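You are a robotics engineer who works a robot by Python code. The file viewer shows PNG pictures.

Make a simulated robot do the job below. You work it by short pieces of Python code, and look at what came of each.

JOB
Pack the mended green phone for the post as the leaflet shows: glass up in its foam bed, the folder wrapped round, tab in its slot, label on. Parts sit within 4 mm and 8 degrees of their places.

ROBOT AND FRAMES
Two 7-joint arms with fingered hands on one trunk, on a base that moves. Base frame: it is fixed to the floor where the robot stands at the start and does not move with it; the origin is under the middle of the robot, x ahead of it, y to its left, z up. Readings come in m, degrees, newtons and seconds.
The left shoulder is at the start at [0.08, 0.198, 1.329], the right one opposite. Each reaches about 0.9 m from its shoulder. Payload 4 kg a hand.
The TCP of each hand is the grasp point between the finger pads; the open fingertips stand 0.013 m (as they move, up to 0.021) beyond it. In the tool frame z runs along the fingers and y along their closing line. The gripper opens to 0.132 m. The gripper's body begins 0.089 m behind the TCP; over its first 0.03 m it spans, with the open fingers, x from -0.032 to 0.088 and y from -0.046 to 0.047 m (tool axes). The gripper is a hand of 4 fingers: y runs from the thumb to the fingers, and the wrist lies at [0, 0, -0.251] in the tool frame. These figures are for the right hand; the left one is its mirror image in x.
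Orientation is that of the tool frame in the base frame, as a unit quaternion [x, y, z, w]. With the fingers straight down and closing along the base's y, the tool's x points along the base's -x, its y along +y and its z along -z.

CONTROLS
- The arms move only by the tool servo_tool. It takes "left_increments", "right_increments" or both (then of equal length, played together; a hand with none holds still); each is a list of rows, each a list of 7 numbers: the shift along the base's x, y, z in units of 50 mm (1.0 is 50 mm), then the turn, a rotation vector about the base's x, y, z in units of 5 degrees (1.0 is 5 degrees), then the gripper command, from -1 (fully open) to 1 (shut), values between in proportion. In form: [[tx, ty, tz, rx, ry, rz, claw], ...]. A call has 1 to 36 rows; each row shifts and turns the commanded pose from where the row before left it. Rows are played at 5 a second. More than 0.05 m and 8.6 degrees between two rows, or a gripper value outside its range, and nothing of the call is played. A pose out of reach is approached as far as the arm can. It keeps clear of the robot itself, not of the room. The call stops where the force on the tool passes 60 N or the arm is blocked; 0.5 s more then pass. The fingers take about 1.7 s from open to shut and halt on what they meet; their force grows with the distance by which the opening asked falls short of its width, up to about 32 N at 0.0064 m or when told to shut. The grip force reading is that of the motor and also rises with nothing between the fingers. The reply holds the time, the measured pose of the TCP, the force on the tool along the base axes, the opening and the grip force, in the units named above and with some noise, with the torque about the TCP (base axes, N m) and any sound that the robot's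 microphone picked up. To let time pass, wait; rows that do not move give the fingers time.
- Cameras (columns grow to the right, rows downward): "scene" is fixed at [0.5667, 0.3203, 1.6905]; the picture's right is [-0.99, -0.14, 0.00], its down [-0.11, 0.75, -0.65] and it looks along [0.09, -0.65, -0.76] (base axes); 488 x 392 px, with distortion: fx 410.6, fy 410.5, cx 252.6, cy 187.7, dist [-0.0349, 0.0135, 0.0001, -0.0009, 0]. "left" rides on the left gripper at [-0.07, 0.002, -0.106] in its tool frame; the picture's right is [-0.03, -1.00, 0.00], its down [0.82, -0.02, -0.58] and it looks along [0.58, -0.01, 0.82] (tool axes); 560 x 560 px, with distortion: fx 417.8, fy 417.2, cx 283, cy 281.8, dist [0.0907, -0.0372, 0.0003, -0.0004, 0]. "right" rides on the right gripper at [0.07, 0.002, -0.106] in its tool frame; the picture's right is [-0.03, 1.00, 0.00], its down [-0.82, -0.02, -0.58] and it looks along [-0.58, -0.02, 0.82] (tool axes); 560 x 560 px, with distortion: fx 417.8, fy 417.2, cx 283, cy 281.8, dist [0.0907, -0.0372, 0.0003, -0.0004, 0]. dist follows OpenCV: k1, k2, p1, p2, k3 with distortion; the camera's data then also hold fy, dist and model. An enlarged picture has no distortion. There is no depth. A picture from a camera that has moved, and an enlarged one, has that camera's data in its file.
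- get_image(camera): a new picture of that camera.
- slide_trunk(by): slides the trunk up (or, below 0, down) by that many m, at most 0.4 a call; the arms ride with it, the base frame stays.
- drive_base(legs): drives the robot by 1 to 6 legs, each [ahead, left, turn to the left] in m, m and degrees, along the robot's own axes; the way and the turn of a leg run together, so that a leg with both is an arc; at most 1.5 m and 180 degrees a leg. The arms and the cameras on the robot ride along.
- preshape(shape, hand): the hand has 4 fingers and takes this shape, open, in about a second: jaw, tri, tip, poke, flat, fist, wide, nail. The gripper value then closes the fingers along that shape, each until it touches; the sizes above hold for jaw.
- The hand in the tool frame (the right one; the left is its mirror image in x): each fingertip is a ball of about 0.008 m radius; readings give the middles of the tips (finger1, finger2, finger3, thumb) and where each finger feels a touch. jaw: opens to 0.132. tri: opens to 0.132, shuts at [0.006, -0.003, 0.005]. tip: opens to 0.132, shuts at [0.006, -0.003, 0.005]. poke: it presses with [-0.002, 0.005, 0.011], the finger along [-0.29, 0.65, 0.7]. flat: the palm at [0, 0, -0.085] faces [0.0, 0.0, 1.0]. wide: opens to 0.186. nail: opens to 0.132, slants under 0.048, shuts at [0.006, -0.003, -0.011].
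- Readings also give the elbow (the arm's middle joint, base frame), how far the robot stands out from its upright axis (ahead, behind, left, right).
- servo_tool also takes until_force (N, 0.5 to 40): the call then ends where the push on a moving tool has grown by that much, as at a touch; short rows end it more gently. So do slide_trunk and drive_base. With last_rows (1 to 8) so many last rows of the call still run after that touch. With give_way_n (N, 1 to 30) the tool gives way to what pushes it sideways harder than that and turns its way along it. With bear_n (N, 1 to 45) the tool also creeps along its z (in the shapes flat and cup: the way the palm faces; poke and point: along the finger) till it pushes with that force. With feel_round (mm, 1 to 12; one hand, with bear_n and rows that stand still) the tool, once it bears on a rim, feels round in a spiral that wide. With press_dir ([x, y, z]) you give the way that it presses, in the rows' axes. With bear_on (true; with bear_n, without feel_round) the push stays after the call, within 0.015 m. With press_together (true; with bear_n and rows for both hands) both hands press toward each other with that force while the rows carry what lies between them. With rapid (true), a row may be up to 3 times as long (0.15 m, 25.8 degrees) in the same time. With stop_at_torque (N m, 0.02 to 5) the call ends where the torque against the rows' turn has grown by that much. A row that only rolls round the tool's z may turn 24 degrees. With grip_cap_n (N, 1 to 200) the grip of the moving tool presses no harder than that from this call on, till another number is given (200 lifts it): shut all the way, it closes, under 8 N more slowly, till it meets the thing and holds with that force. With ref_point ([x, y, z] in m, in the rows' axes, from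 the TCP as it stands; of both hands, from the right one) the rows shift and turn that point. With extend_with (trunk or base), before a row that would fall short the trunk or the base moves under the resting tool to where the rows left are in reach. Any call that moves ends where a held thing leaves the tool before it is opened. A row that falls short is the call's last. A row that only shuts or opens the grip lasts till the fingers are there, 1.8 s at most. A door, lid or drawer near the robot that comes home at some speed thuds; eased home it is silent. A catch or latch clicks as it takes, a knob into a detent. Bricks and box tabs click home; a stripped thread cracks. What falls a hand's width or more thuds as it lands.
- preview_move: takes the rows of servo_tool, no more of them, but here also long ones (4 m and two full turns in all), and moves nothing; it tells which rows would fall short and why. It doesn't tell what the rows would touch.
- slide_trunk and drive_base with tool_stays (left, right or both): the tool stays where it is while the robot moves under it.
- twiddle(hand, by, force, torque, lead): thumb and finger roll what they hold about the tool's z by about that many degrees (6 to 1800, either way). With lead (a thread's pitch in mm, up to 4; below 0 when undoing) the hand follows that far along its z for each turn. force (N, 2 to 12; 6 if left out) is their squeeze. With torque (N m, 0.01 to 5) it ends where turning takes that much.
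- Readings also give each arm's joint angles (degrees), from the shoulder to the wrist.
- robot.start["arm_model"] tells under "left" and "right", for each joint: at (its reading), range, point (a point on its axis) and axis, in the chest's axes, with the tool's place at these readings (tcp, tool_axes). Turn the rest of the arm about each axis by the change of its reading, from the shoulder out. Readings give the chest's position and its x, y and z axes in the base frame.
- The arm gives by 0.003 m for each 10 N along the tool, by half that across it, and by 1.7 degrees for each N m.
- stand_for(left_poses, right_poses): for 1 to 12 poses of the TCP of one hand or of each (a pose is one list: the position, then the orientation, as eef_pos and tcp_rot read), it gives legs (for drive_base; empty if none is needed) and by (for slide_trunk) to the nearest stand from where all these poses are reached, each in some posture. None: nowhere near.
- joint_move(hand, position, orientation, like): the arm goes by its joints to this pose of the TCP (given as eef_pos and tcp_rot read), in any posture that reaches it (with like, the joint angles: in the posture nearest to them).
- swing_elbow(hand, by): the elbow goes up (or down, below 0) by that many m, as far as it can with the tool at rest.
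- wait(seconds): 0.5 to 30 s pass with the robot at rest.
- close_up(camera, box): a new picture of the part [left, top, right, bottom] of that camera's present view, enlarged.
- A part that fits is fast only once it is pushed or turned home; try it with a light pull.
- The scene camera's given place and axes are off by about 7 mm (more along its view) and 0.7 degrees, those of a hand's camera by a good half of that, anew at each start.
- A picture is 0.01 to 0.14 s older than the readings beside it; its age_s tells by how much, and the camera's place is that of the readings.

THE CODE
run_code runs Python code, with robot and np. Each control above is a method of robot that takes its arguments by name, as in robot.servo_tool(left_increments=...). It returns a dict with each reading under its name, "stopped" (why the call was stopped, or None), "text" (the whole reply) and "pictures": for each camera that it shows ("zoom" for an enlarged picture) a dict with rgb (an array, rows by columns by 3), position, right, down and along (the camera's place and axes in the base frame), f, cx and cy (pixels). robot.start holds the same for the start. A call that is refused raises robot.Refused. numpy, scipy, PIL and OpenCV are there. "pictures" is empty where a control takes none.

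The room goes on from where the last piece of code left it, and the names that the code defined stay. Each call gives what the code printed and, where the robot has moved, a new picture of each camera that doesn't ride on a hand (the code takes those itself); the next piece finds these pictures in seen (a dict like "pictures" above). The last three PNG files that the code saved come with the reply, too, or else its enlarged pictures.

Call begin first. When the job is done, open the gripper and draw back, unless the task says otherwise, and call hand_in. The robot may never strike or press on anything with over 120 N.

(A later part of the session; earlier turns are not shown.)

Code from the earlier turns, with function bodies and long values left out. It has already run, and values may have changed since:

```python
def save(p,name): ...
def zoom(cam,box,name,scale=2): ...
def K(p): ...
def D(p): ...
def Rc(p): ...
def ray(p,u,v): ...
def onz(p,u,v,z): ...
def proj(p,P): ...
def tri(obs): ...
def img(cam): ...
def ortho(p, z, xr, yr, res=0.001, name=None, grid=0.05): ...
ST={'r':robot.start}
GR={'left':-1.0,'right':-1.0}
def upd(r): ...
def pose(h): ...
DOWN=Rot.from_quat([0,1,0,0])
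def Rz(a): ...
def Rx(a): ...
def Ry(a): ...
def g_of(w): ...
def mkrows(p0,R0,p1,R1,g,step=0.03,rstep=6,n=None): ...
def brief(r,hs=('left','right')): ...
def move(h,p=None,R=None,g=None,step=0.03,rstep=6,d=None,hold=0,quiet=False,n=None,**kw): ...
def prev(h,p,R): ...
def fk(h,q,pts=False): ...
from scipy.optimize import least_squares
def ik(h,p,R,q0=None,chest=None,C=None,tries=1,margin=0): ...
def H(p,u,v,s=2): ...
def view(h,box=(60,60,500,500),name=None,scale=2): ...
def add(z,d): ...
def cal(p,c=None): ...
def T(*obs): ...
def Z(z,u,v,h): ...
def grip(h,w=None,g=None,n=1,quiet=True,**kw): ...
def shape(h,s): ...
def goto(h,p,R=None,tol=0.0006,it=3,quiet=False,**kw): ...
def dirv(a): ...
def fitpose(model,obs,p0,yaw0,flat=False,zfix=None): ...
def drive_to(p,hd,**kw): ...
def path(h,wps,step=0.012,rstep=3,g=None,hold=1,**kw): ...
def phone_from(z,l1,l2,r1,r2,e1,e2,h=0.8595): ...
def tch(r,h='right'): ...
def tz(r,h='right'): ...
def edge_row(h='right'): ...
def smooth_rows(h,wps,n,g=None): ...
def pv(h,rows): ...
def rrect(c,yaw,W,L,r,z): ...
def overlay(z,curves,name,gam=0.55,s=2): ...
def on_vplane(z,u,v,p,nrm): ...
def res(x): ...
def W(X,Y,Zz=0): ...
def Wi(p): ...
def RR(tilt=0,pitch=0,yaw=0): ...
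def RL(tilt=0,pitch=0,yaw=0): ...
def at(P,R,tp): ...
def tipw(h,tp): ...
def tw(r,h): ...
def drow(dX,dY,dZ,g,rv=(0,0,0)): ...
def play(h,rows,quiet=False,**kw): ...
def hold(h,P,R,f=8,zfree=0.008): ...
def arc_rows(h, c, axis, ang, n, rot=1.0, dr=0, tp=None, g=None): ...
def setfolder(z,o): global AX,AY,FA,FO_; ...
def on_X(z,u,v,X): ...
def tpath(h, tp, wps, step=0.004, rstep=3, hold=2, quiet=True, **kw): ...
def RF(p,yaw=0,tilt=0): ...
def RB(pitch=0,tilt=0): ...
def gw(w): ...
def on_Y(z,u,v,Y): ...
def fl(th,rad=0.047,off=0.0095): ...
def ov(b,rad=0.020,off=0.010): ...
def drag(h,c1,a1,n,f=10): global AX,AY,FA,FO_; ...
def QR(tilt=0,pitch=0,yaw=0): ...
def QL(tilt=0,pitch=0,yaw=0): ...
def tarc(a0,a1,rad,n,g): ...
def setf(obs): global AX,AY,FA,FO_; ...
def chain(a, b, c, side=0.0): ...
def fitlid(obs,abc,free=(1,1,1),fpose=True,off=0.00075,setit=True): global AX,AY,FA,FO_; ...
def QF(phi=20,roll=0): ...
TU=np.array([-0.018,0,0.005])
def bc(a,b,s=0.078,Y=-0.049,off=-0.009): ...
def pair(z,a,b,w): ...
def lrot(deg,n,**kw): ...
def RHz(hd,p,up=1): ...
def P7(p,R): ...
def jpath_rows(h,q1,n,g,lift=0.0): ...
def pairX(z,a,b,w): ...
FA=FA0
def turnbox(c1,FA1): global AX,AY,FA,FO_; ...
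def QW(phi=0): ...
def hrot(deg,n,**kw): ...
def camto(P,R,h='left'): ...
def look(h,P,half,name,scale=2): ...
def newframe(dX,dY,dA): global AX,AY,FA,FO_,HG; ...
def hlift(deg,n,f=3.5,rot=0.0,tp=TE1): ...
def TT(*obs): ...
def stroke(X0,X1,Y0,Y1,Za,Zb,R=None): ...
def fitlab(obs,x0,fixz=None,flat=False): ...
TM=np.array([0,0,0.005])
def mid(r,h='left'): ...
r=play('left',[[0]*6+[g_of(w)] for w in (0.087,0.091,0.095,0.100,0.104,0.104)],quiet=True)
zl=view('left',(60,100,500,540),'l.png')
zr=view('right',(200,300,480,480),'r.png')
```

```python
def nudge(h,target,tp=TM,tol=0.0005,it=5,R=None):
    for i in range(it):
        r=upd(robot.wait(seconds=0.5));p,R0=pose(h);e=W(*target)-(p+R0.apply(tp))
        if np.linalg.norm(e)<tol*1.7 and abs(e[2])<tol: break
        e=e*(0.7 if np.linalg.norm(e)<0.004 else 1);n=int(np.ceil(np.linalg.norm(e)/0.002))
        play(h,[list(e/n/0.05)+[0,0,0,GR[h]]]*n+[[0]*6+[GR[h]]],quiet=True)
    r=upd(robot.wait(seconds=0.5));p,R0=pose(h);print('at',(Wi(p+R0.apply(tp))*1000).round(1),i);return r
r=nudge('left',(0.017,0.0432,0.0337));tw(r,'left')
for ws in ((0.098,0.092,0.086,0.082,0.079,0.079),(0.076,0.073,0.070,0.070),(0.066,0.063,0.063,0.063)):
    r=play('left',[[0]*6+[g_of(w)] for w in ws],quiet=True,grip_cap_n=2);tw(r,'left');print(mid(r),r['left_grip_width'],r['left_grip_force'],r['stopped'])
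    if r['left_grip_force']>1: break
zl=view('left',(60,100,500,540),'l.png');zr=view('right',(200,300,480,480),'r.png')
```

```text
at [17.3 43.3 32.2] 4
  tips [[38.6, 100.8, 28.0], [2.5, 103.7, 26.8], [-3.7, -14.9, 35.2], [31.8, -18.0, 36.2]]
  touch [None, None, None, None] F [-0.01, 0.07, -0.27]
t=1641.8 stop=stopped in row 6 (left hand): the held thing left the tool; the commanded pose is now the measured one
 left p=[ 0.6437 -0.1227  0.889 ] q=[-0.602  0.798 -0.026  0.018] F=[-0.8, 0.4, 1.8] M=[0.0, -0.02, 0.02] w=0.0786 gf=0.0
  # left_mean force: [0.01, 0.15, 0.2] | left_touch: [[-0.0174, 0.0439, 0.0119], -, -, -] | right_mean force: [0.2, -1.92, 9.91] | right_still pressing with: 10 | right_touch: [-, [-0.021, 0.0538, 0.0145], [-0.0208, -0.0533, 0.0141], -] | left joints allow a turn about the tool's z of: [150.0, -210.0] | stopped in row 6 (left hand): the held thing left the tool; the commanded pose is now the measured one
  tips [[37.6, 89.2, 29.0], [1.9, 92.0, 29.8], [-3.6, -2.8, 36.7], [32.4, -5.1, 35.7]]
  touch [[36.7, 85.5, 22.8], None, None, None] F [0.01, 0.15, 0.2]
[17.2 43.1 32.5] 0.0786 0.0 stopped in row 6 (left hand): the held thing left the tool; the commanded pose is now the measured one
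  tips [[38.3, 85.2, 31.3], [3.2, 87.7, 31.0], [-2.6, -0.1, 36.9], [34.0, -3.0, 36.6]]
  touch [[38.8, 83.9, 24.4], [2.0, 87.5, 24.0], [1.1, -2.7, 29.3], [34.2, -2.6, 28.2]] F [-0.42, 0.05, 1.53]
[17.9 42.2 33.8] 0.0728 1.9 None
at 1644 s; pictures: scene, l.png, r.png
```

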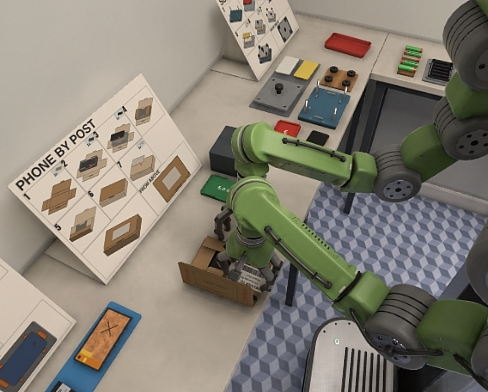

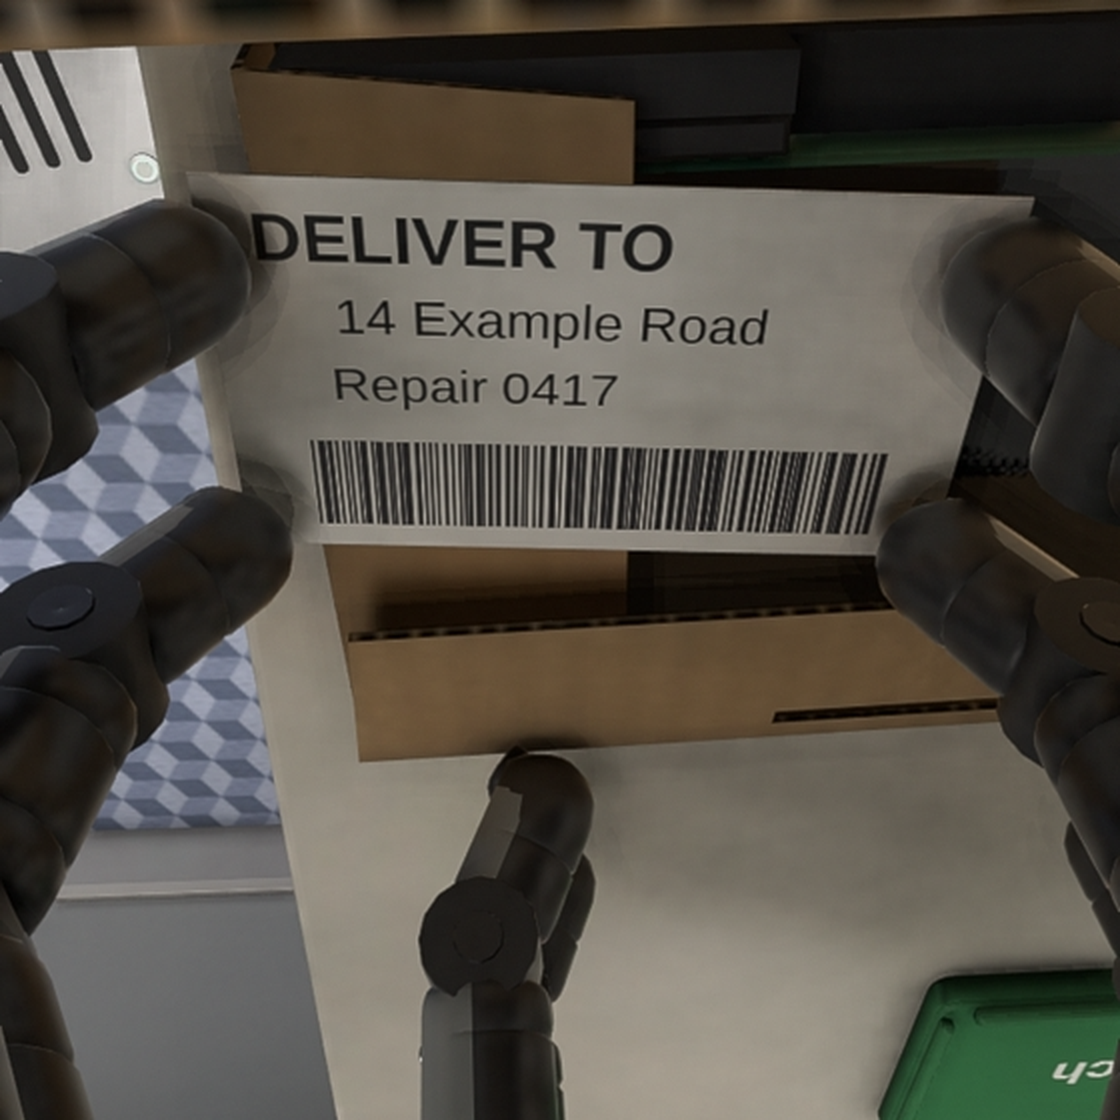

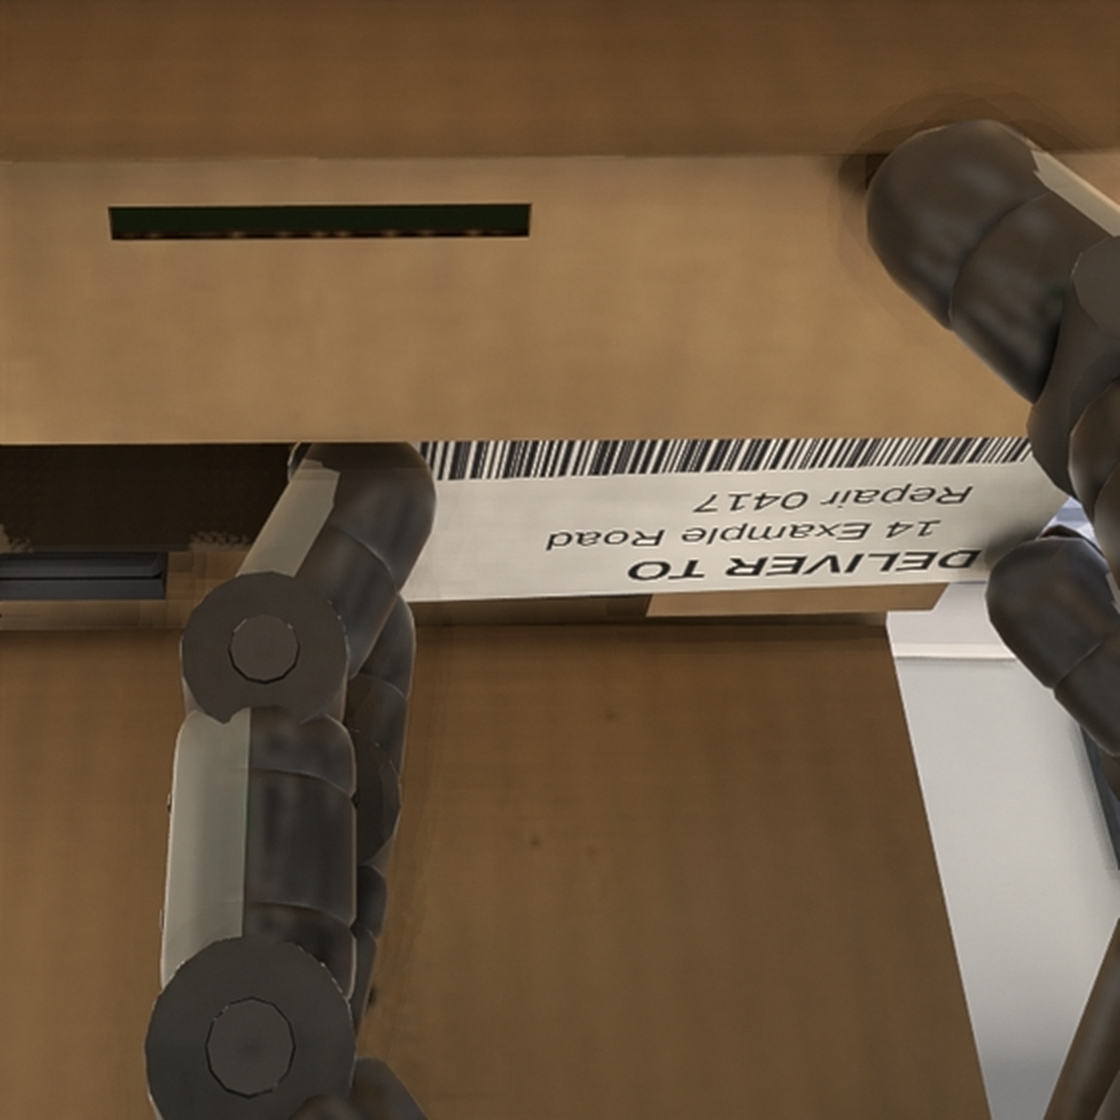

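```python
r=play('left',[[0,0,0.001/0.05,0,0,0,GR['left']]]*6+[[0]*6+[GR['left']]]*3,quiet=True);tw(r,'left');print(mid(r),r['left_grip_width'],r['left_grip_force'],r['stopped'])
zl=view('left',(60,100,500,540),'l.png');zr=view('right',(200,300,480,480),'r.png');tch(ST['r'],'left')
```

```text
tips [[38.3, 86.3, 35.2], [2.3, 88.3, 35.0], [-3.1, 2.2, 41.3], [33.5, -0.7, 41.0]]
  touch [None, [0.6, 88.7, 26.6], [0.5, -0.3, 33.0], None] F [-0.33, -0.06, 0.04]
[17.5 44.5 38. ] 0.0716 1.8 None
   w 0.0716 gf 1.7 touch [None, [0.0196, 0.0444, 0.0133], [0.0144, -0.0452, 0.013], None] tips [[-0.0186, 0.043, 0.0049], [0.0175, 0.043, 0.0052], [0.0182, -0.0435, 0.0046], [-0.0185, -0.0444, 0.0049]]
at 1647 s; pictures: scene, l.png, r.png
```

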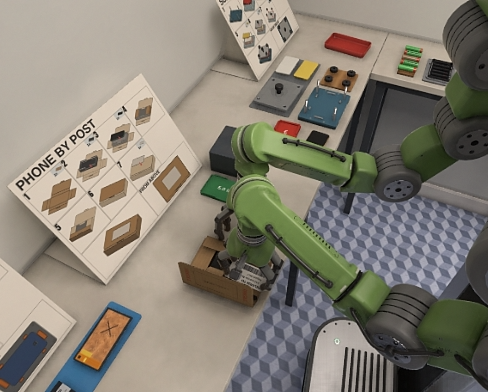

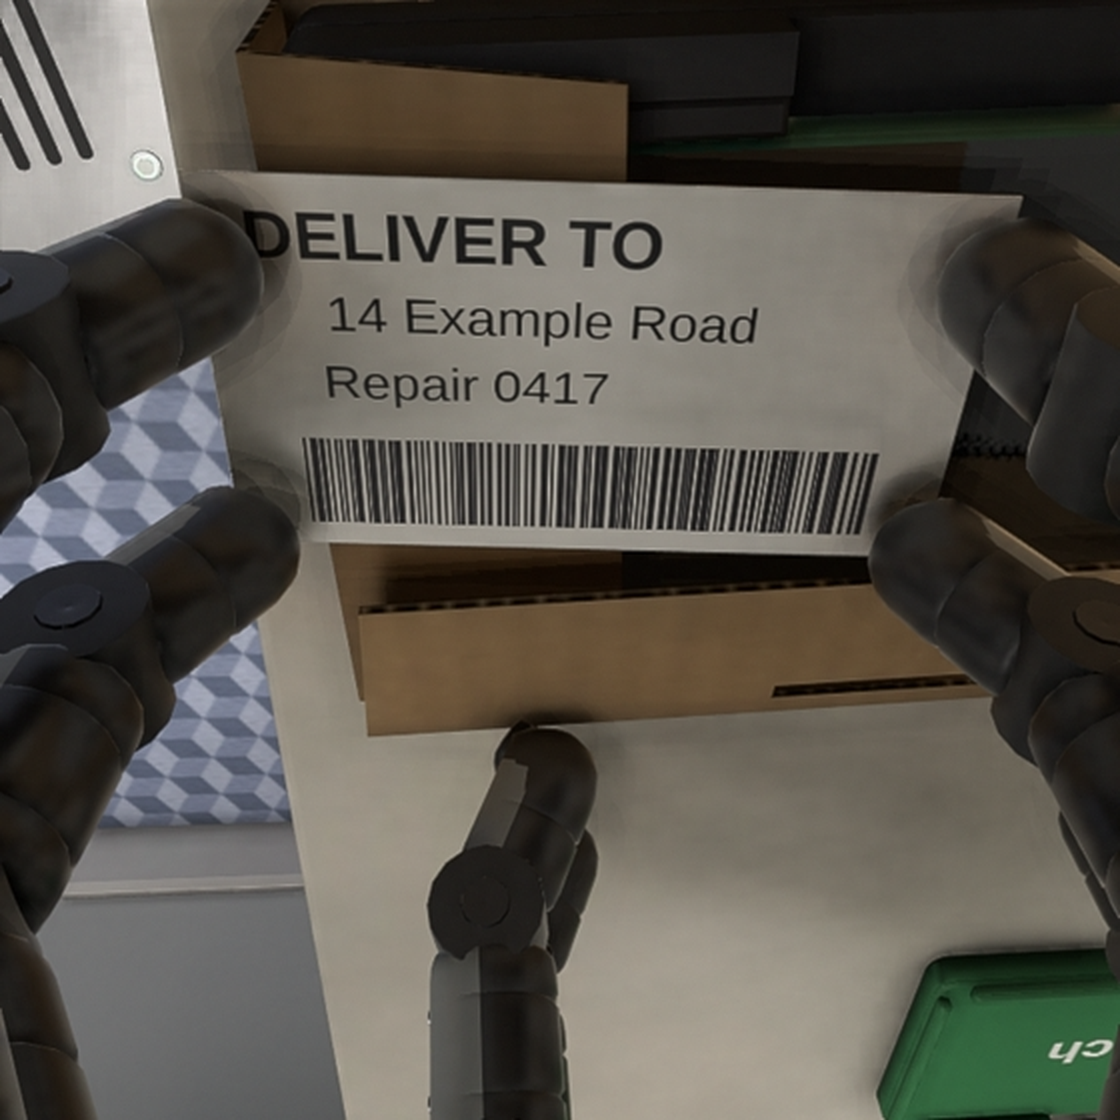

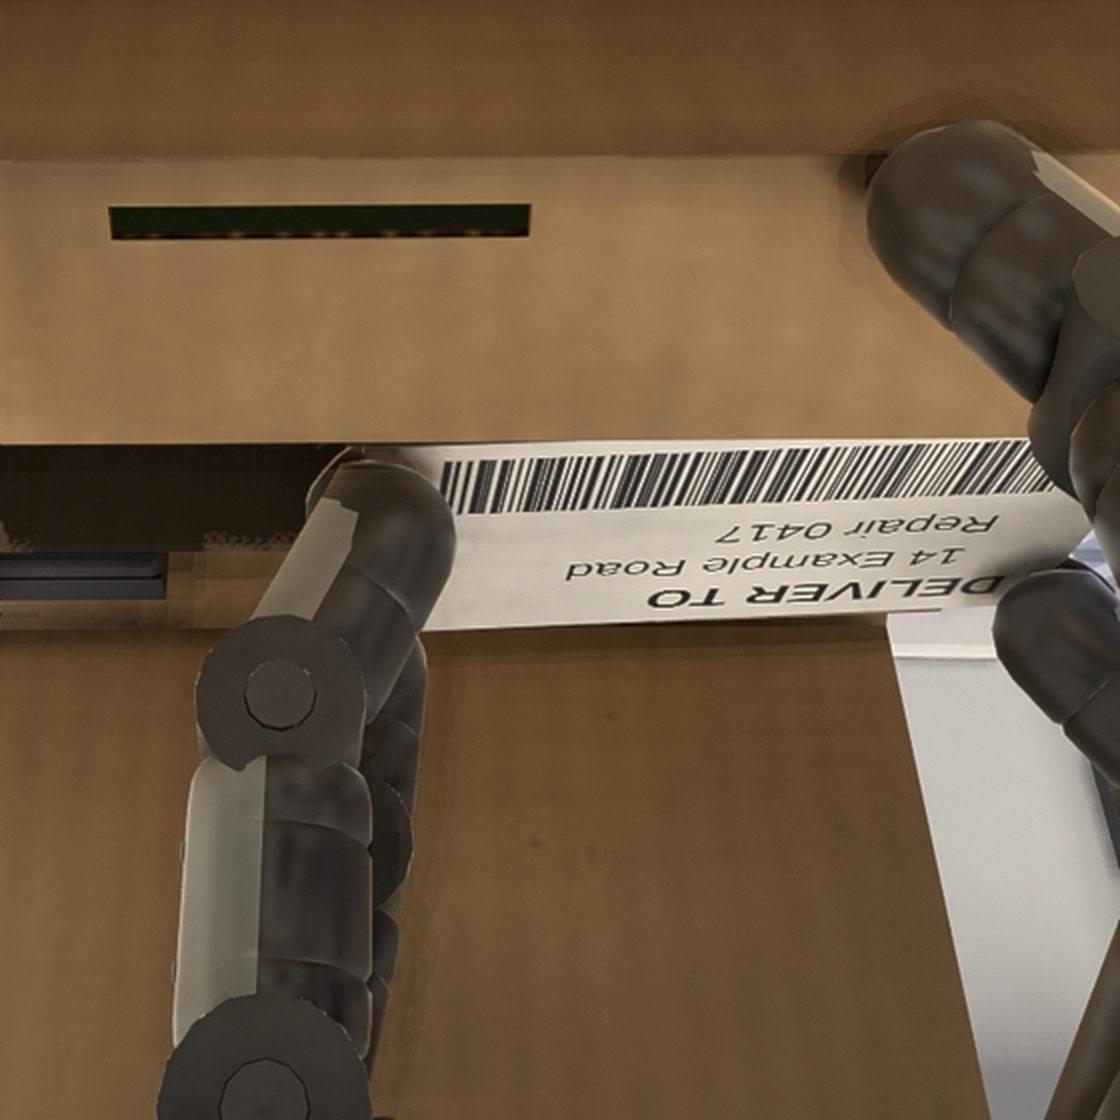

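```python
p0,R0=pose('left')
r=play('left',smooth_rows('left',[(p0+[0,0,0.10],R0)],20)+[[0]*6+[GR['left']]],quiet=True);tch(r,'left')
r=move('right',d=[0,0,0.012],step=0.002,quiet=True,hold=1)
r=tpath('right',TU,[((-0.10,0,0.075),QF(15))],step=0.008)
Rt=Rz(FA)*Ry(10)*DOWN
p=W(-0.20,-0.05,0.11);p0,R0=pose('right')
t=pv('right',mkrows(p0,R0,p,Rt,GR['right'],0.03,6))['text']
if 'every row' in t: r=goto('right',p,Rt,it=0,step=0.012,rstep=4)
zr=view('right',(40,40,520,520),'r.png');zs=zoom('scene',[160,140,310,320],'s.png');zs['hand']='scene';tch(ST['r'],'left')
```

```text
w 0.0716 gf 1.7 touch [[-0.0156, 0.0437, 0.0127], [0.0196, 0.0441, 0.0132], [0.0154, -0.0443, 0.0131], None] tips [[-0.0186, 0.043, 0.0049], [0.0175, 0.043, 0.0052], [0.0182, -0.0435, 0.0046], [-0.0185, -0.0444, 0.0049]]
  tips [[-134.8, 50.5, 64.0], [-100.5, 50.7, 73.6], [-100.6, -49.2, 74.0], [-135.2, -49.5, 64.2]]
  touch [None, None, None, None] F [0.01, -0.12, -0.01]
PREVIEW every row is in reach
right fingertips at the last pose, as now bent (base frame): [[0.633, -0.362, 0.961], [0.641, -0.327, 0.955], [0.739, -0.35, 0.955], [0.731, -0.384, 0.962]]
t=1658.6 stop=None
 right p=[ 0.6853 -0.3549  0.9612] q=[-0.622  0.778 -0.054 -0.069] F=[-0.1, -0.4, -0.1] M=[-0.03, 0.03, 0.0] w=0.0844 gf=0.1
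  # left_touch: [[-0.0148, 0.0444, 0.0133], [0.0193, 0.0443, 0.0133], [0.0146, -0.0438, 0.0134], -] | right joints allow a turn about the tool's z of: [290.0, -70.0]
   w 0.0716 gf 2.1 touch [[-0.0158, 0.0435, 0.0131], [0.0188, 0.044, 0.0135], [0.0148, -0.0451, 0.0127], None] tips [[-0.0186, 0.043, 0.0049], [0.0175, 0.043, 0.0052], [0.0182, -0.0435, 0.0046], [-0.0185, -0.0444, 0.0049]]
at 1659 s; pictures: scene, r.png, s.png
```

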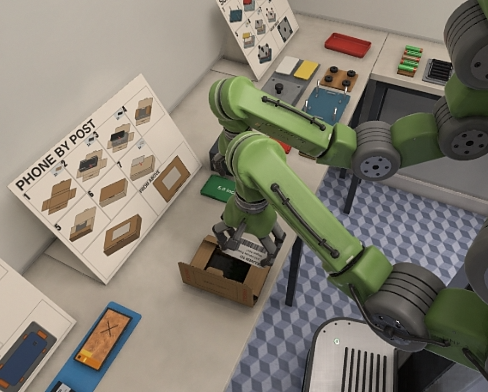

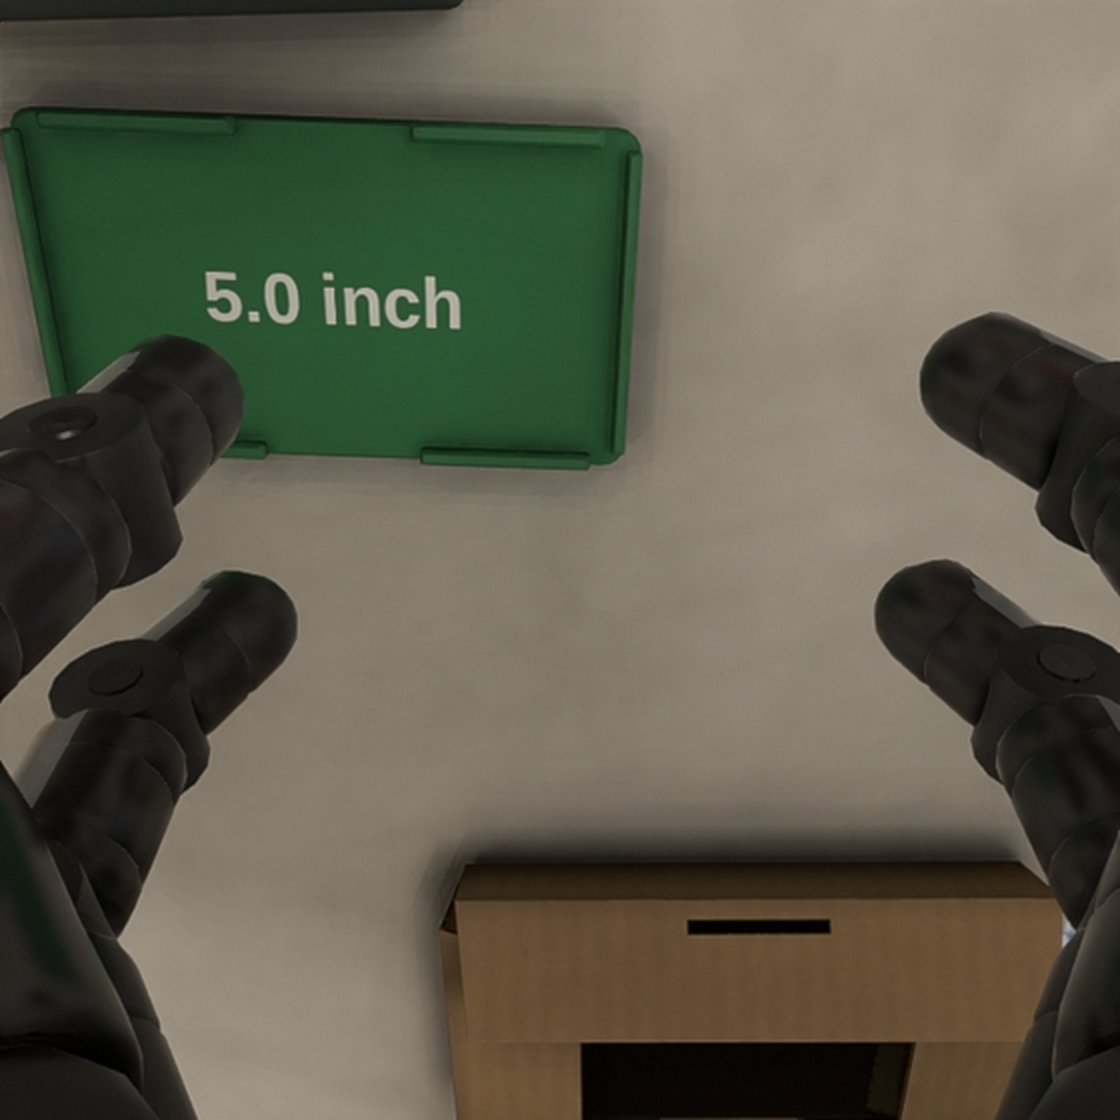

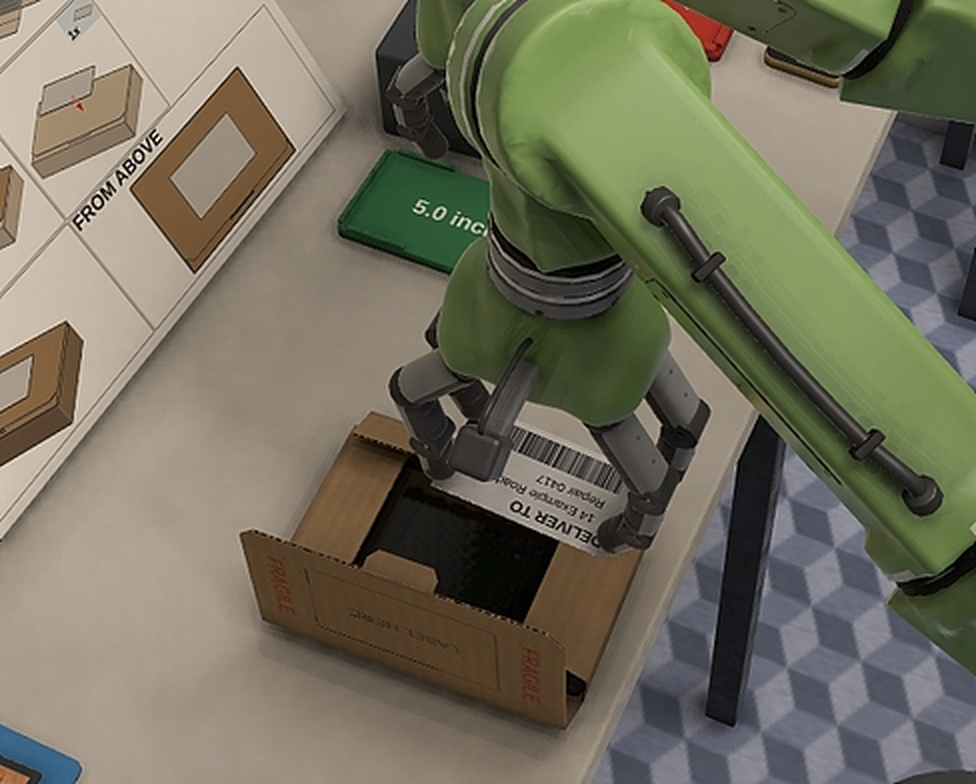

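```python
zt1=zr
p=W(-0.215,-0.13,0.115);Rt2=Rz(FA)*Ry(5)*DOWN;p0,R0=pose('right')
t=pv('right',mkrows(p0,R0,p,Rt2,GR['right'],0.03,6))['text']
if 'every row' in t: r=goto('right',p,Rt2,it=0,step=0.012,rstep=4,quiet=True)
zt2=view('right',(60,40,540,520),'r.png');tch(ST['r'],'left')
```

```text
PREVIEW every row is in reach
right fingertips at the last pose, as now bent (base frame): [[0.708, -0.395, 0.964], [0.716, -0.36, 0.962], [0.813, -0.382, 0.962], [0.805, -0.417, 0.965]]
   w 0.0716 gf 2.0 touch [[-0.015, 0.0437, 0.0128], [0.0188, 0.0431, 0.0123], [0.0152, -0.0445, 0.0132], None] tips [[-0.0186, 0.043, 0.0049], [0.0175, 0.043, 0.0052], [0.0182, -0.0435, 0.0046], [-0.0185, -0.0444, 0.0049]]
at 1662 s; pictures: scene, r.png
```

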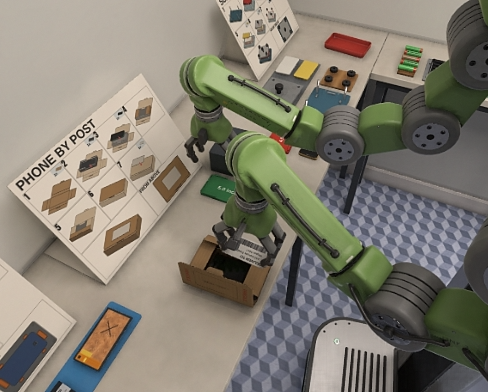

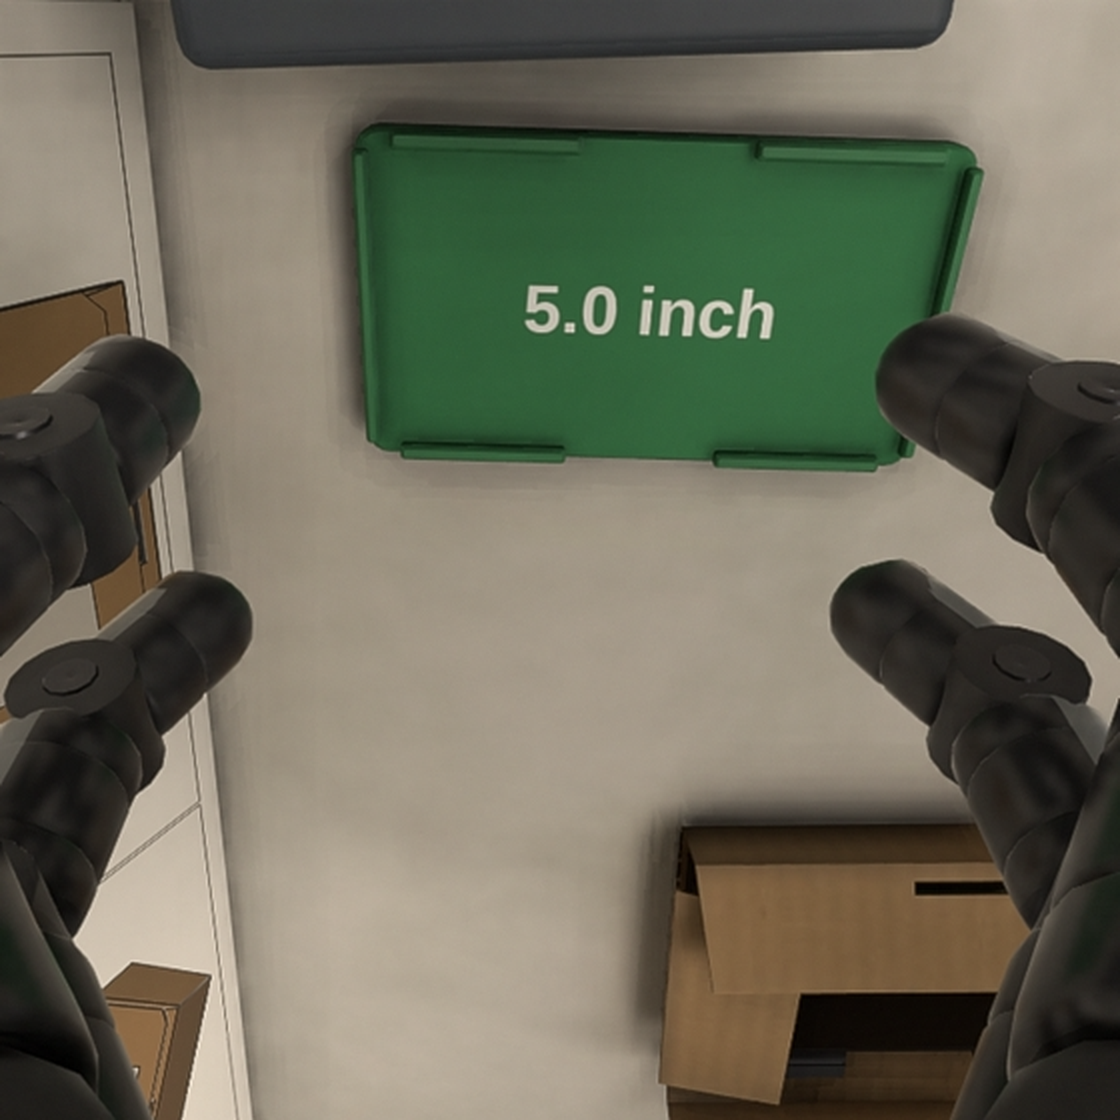

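```python
p0,R0=pose('right')
Rv=Rz(FA-8)*Ry(-5)*DOWN
wps=[(np.array([0.70,-0.37,0.985]),Rt2),(np.array([0.66,-0.47,0.995]),Rv)]
rows=smooth_rows('right',wps,16)
t=pv('right',rows)['text']
if 'every row' in t: r=play('right',rows,quiet=True)
print(r['right_joint angles'])
zp1=view('right',(0,40,480,520),'r.png');tch(ST['r'],'left')
```

```text
PREVIEW every row is in reach
right fingertips at the last pose, as now bent (base frame): [[0.606, -0.468, 0.989], [0.619, -0.434, 0.993], [0.712, -0.47, 0.993], [0.699, -0.504, 0.99]]
[20.0, -13.9, 70.7, 61.1, 79.9, -164.0, -107.8]
   w 0.0716 gf 1.9 touch [[-0.0149, 0.0434, 0.0136], [0.0194, 0.044, 0.0136], [0.0144, -0.0439, 0.0133], None] tips [[-0.0186, 0.043, 0.0049], [0.0175, 0.043, 0.0052], [0.0182, -0.0435, 0.0046], [-0.0185, -0.0444, 0.0049]]
at 1666 s; pictures: scene, r.png
```

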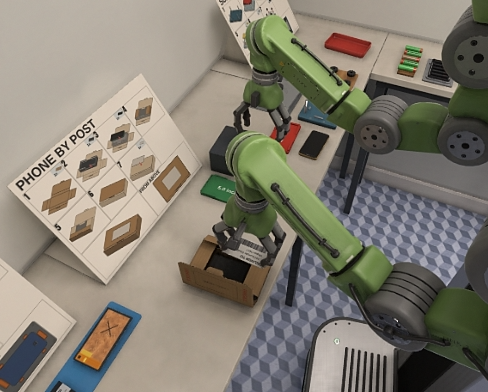

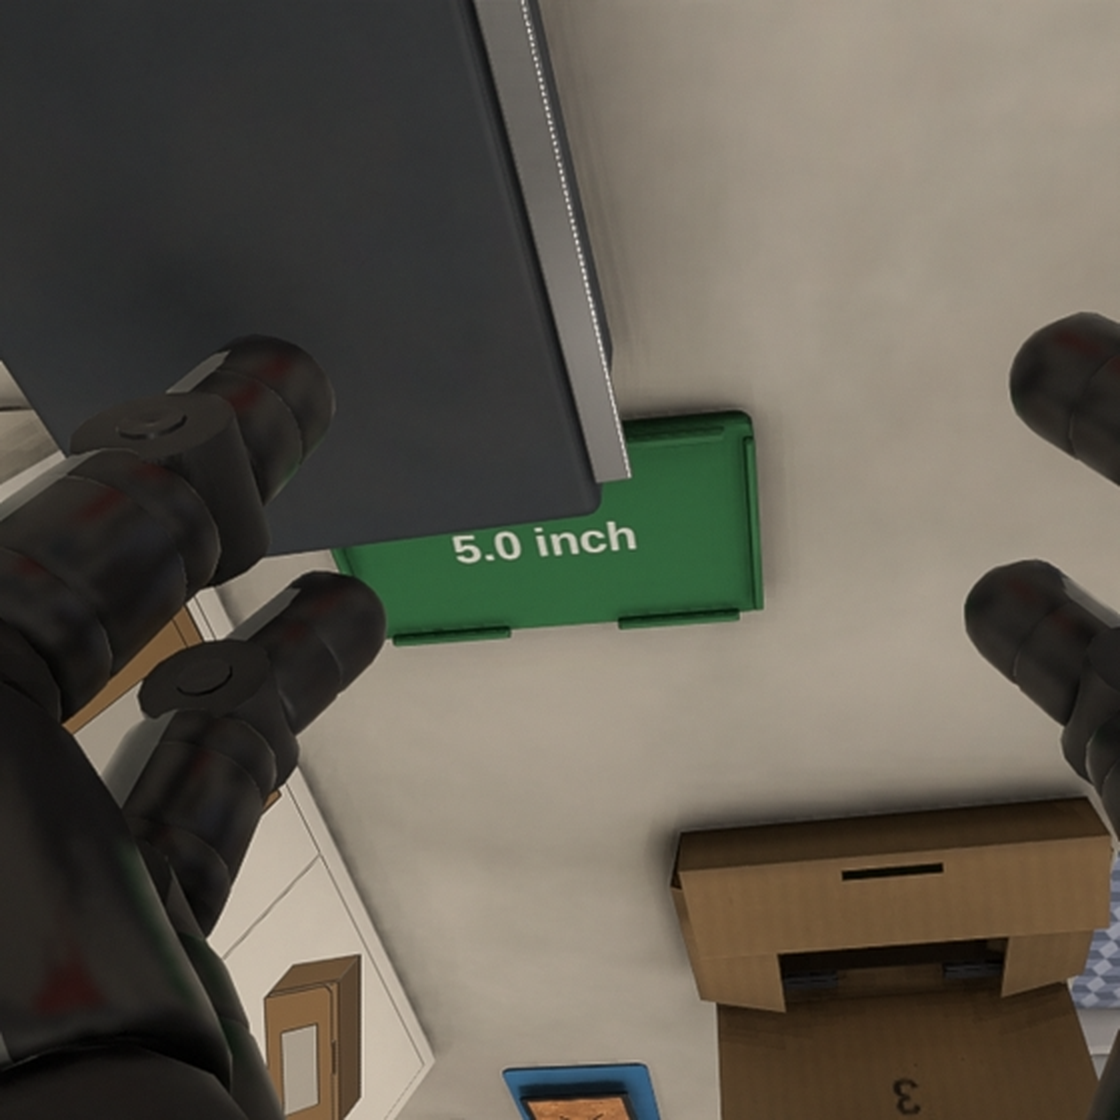

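```python
for nm,(u,v) in dict(corner=(601,514),side=(270,555),near=(470,0),barend=(631,477),bar0=(525,0)).items(): print(nm,Z(zp1,u,v,0.924).round(4))
pc=Z(zp1,601,514,0.924);e1=Z(zp1,270,555,0.924)-pc;e2=Z(zp1,470,0,0.924)-pc
print(np.degrees(np.arctan2(e1[1],e1[0])),np.degrees(np.arctan2(e2[1],e2[0])))
p0,R0=pose('right')
wps=[(np.array([0.58,-0.58,0.995]),Rz(-20)*R0),(np.array([0.50,-0.66,0.99]),Rz(-35)*R0)]
rows=smooth_rows('right',wps,16)
t=pv('right',rows)['text']
if 'every row' in t: r=play('right',rows,quiet=True)
print(r['right_joint angles'],r['right_elbow']);tch(r,'left')
```

```text
corner [ 0.6912 -0.427   0.924 ]
side [ 0.7645 -0.4448  0.924 ]
near [ 0.6688 -0.5244  0.924 ]
barend [ 0.6813 -0.4335  0.924 ]
bar0 [ 0.661  -0.5212  0.924 ]
-13.643860669593158 -102.98713206183247
PREVIEW every row is in reach
right fingertips at the last pose, as now bent (base frame): [[0.458, -0.628, 0.983], [0.488, -0.608, 0.987], [0.544, -0.691, 0.987], [0.514, -0.711, 0.984]]
[55.1, -13.5, 70.2, 60.0, 76.6, -160.7, -110.8] [0.3398, -0.4203, 1.1349]
   w 0.0716 gf 1.5 touch [[-0.0153, 0.044, 0.0137], [0.0196, 0.0439, 0.0136], [0.0153, -0.0442, 0.0134], None] tips [[-0.0186, 0.043, 0.0049], [0.0175, 0.043, 0.0052], [0.0182, -0.0435, 0.0046], [-0.0185, -0.0444, 0.0049]]
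at 1669 s; pictures: scene
```

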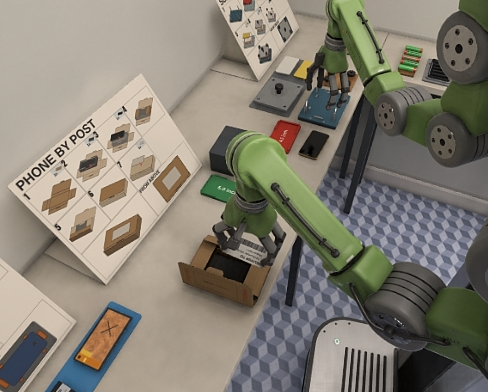

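```python
TLab=np.array([0,0,0.0133])
PK=pc+0.009*dirv(-13.3)+0.009*dirv(-103.3);PK[2]=0.9245;RK=Rz(116.7)*DOWN
p0,R0=pose('left');print(p0)
pa=at(PK+[0,0,0.022],RK,TLab)
rows=smooth_rows('left',[(np.array([0.665,-0.29,0.99]),Rz(95)*DOWN),(pa+[0,0,0.015],RK),(pa,RK)],36)
t=pv('left',rows)['text']
if 'every row' in t:
    r=play('left',rows,quiet=True);tch(r,'left');print(r['left_joint angles'],r['left_elbow'],r['chest position'])
    zl=view('left',(60,100,500,540),'l.png');zs=zoom('scene',[170,90,310,210],'s.png');zs['hand']='scene'
```

```text
[ 0.6433 -0.1232  0.9952]
PREVIEW left hand would fall short: row 32 (row 32: the arm is stretched; short by 0.008 m and 1.0 degrees; the last pose is in reach with the trunk moved by -0.05 m; with extend_with the robot looks for a place from which the rows are in reach)
left fingertips at the last pose, as now bent (base frame): [[0.651, -0.44, 0.955], [0.667, -0.472, 0.955], [0.745, -0.433, 0.955], [0.728, -0.401, 0.955]]
at 1669 s; pictures: scene
```

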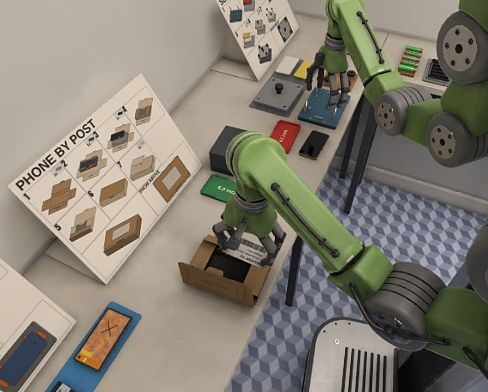

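```python
r=drive_to((0.208,-0.168),-12,tool_stays='left');tch(r,'left')
p0,R0=pose('left');print(p0)
rows=smooth_rows('left',[(np.array([0.665,-0.29,0.99]),Rz(95)*DOWN),(pa+[0,0,0.015],RK),(pa,RK)],36)
t=pv('left',rows)['text']
if 'every row' in t:
    r=play('left',rows,quiet=True);tch(r,'left');print(r['left_joint angles'],r['left_elbow'],r['chest position'])
    zl=view('left',(60,100,500,540),'l.png');zs=zoom('scene',[170,90,310,210],'s.png');zs['hand']='scene'
```

```text
t=1671.6 stop=None
 left p=[ 0.6431 -0.1228  0.9952] q=[-0.601  0.799 -0.023  0.019] F=[0.3, 0.1, 0.9] M=[0.01, 0.0, -0.01] w=0.0716 gf=1.7
 right p=[ 0.4207 -0.7469  0.9899] q=[-0.237  0.971  0.012  0.039] F=[-1.0, 1.4, -0.3] M=[0.0, 0.0, -0.03] w=0.0844 gf=0.2
  # left_touch: [[-0.0154, 0.0446, 0.0135], [0.0189, 0.0441, 0.0137], [0.015, -0.0444, 0.0123], -]
[0.2058, -0.1685, -11.7] [0.2055, -0.17, 1.3607]
   w 0.0716 gf 1.7 touch [[-0.0154, 0.0446, 0.0135], [0.0189, 0.0441, 0.0137], [0.015, -0.0444, 0.0123], None] tips [[-0.0186, 0.043, 0.0049], [0.0175, 0.043, 0.0052], [0.0174, -0.044, 0.0052], [-0.0185, -0.0444, 0.0049]]
[ 0.6431 -0.1228  0.9952]
PREVIEW every row is in reach
left fingertips at the last pose, as now bent (base frame): [[0.65, -0.439, 0.955], [0.667, -0.471, 0.955], [0.743, -0.433, 0.955], [0.728, -0.4, 0.955]]
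   w 0.0715 gf 1.7 touch [None, [0.0211, 0.0448, 0.0133], [0.0148, -0.0439, 0.0126], None] tips [[-0.0186, 0.043, 0.0049], [0.0175, 0.043, 0.0052], [0.0174, -0.044, 0.0052], [-0.0185, -0.0444, 0.0049]]
[-37.9, 42.0, 14.5, 47.5, 133.1, 130.2, 29.5] [0.4944, -0.203, 1.1706] [0.2067, -0.1711, 1.3605]
at 1680 s; pictures: scene, l.png, s.png
```

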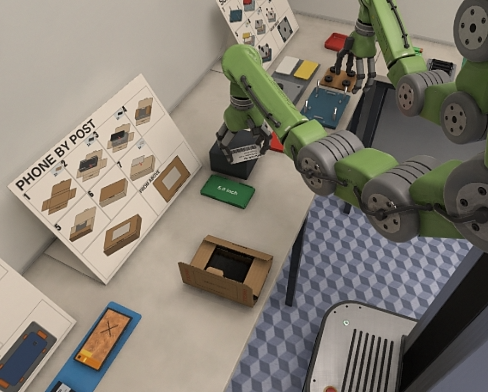

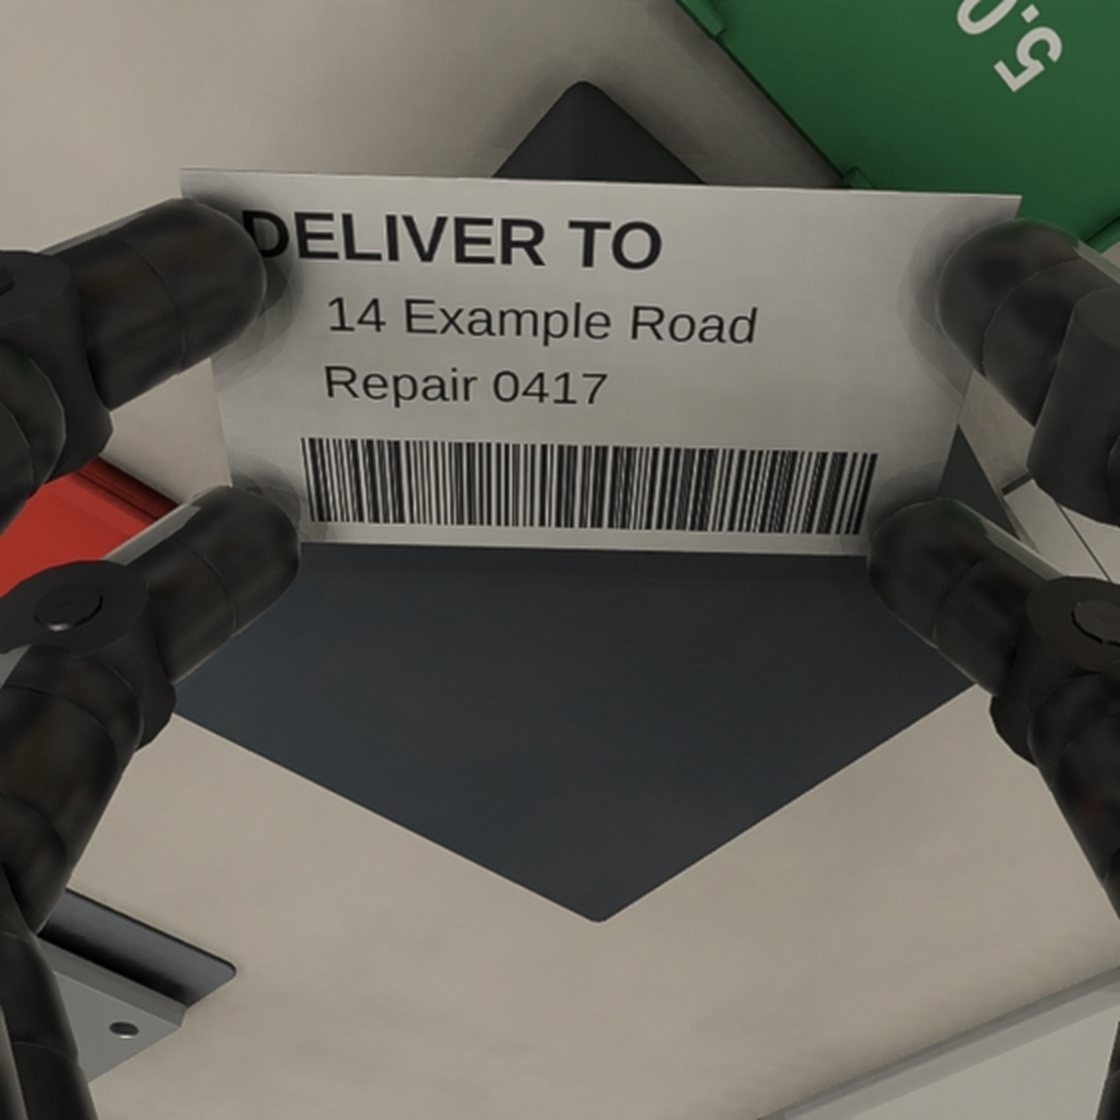

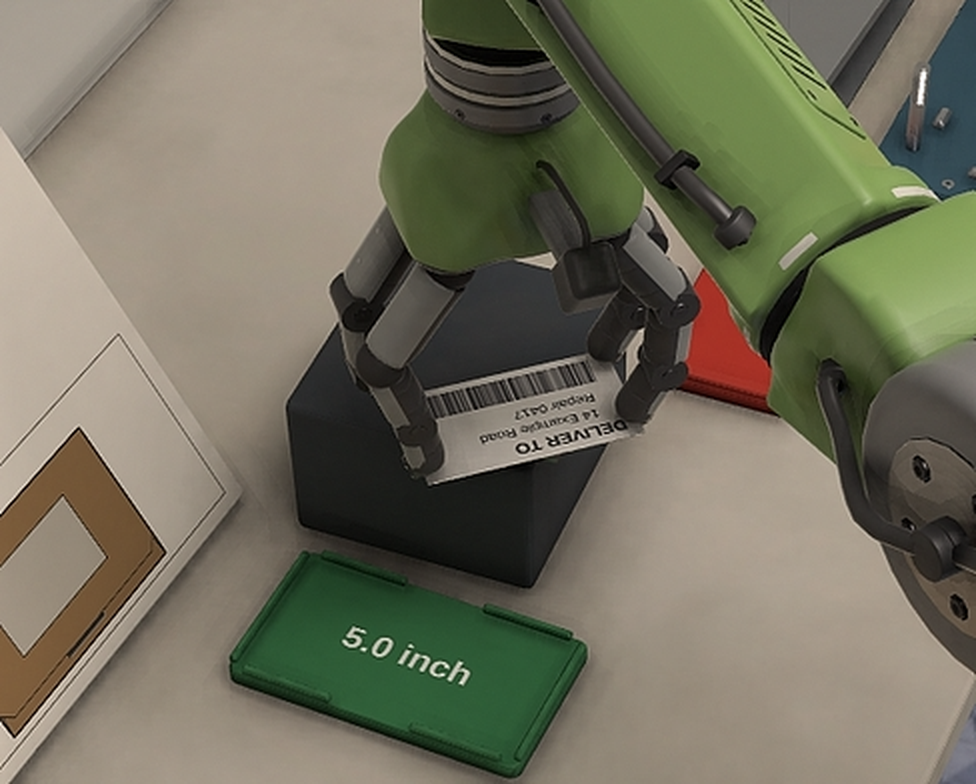

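```python
print(Z(zl,583,81,0.850).round(4),Z(zl,598,922,0.924).round(4),PK)
# label in the tool frame
p0,R0=pose('left')
def lab_tool(z,pts,zt=0.0133):
    p0,R0=pose('left');out=[]
    for u,v in pts:
        c,uu,vv=H(cal(z),u,v)
        f=lambda x: proj(c,p0+R0.apply([x[0],x[1],zt]))[0]-[uu,vv]
        out.append(least_squares(f,[0,0],x_scale=0.001).x*1000)
    return np.round(out,1)
print(lab_tool(zl,[(180,167),(1021,195),(600,549)]))
def labw(): p,R=pose('left');return p+R.apply(TLab)
r=nudge('left',Wi(PK+[0,0,0.006]),tp=TLab,tol=0.001,it=3);print(labw()-PK)
r=play('left',[[0,0,-0.0005/0.05,0,0,0,GR['left']]]*16,quiet=True,until_force=0.8);print(r['stopped'])
r=upd(robot.wait(seconds=1));print(labw()-PK,r['left_mean force']);tch(r,'left')
zl=view('left',(60,100,500,540),'l.png');zs=zoom('scene',[200,125,280,189],'s.png');zs['hand']='scene'
```

```text
[ 0.6913 -0.4299  0.85  ] [ 0.7699 -0.5654  0.924 ] [ 0.6979 -0.4379  0.9245]
[[-26.3  45.8]
 [-26.4 -43.3]
 [ 24.   -1. ]]
at [-276.5  -81.2   79.4] 2
[0.0012 0.001  0.0064]
t=1688.3 stop=stopped in row 13 (left hand): the force on the tool changed by as much as was asked; the commanded pose now lies on the row's line, as far along as the tool got
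 left p=[ 0.6982 -0.4371  0.9393] q=[ 0.851 -0.525 -0.001 -0.001] F=[0.8, -0.3, 0.0] M=[-0.03, -0.01, 0.01] w=0.0715 gf=1.8
  # left_touch: [[-0.0171, 0.0432, 0.0132], [0.0215, 0.0452, 0.0126], [0.0163, -0.0443, 0.013], -] | left joints allow a turn about the tool's z of: [210.0, -140.0] | stopped in row 13 (left hand): the force on the tool changed by as much as was asked; the commanded pose now lies on the row's line, as far along as the tool got
stopped in row 13 (left hand): the force on the tool changed by as much as was asked; the commanded pose now lies on the row's line, as far along as the tool got
[0.0003 0.0008 0.0015] [0.1, -0.08, 0.68]
   w 0.0715 gf 2.2 touch [[-0.0169, 0.0432, 0.013], [0.0209, 0.0453, 0.0133], [0.0163, -0.0443, 0.0122], None] tips [[-0.0186, 0.043, 0.0049], [0.0175, 0.043, 0.0052], [0.0174, -0.044, 0.0052], [-0.0185, -0.0444, 0.0049]]
at 1690 s; pictures: scene, l.png, s.png
```

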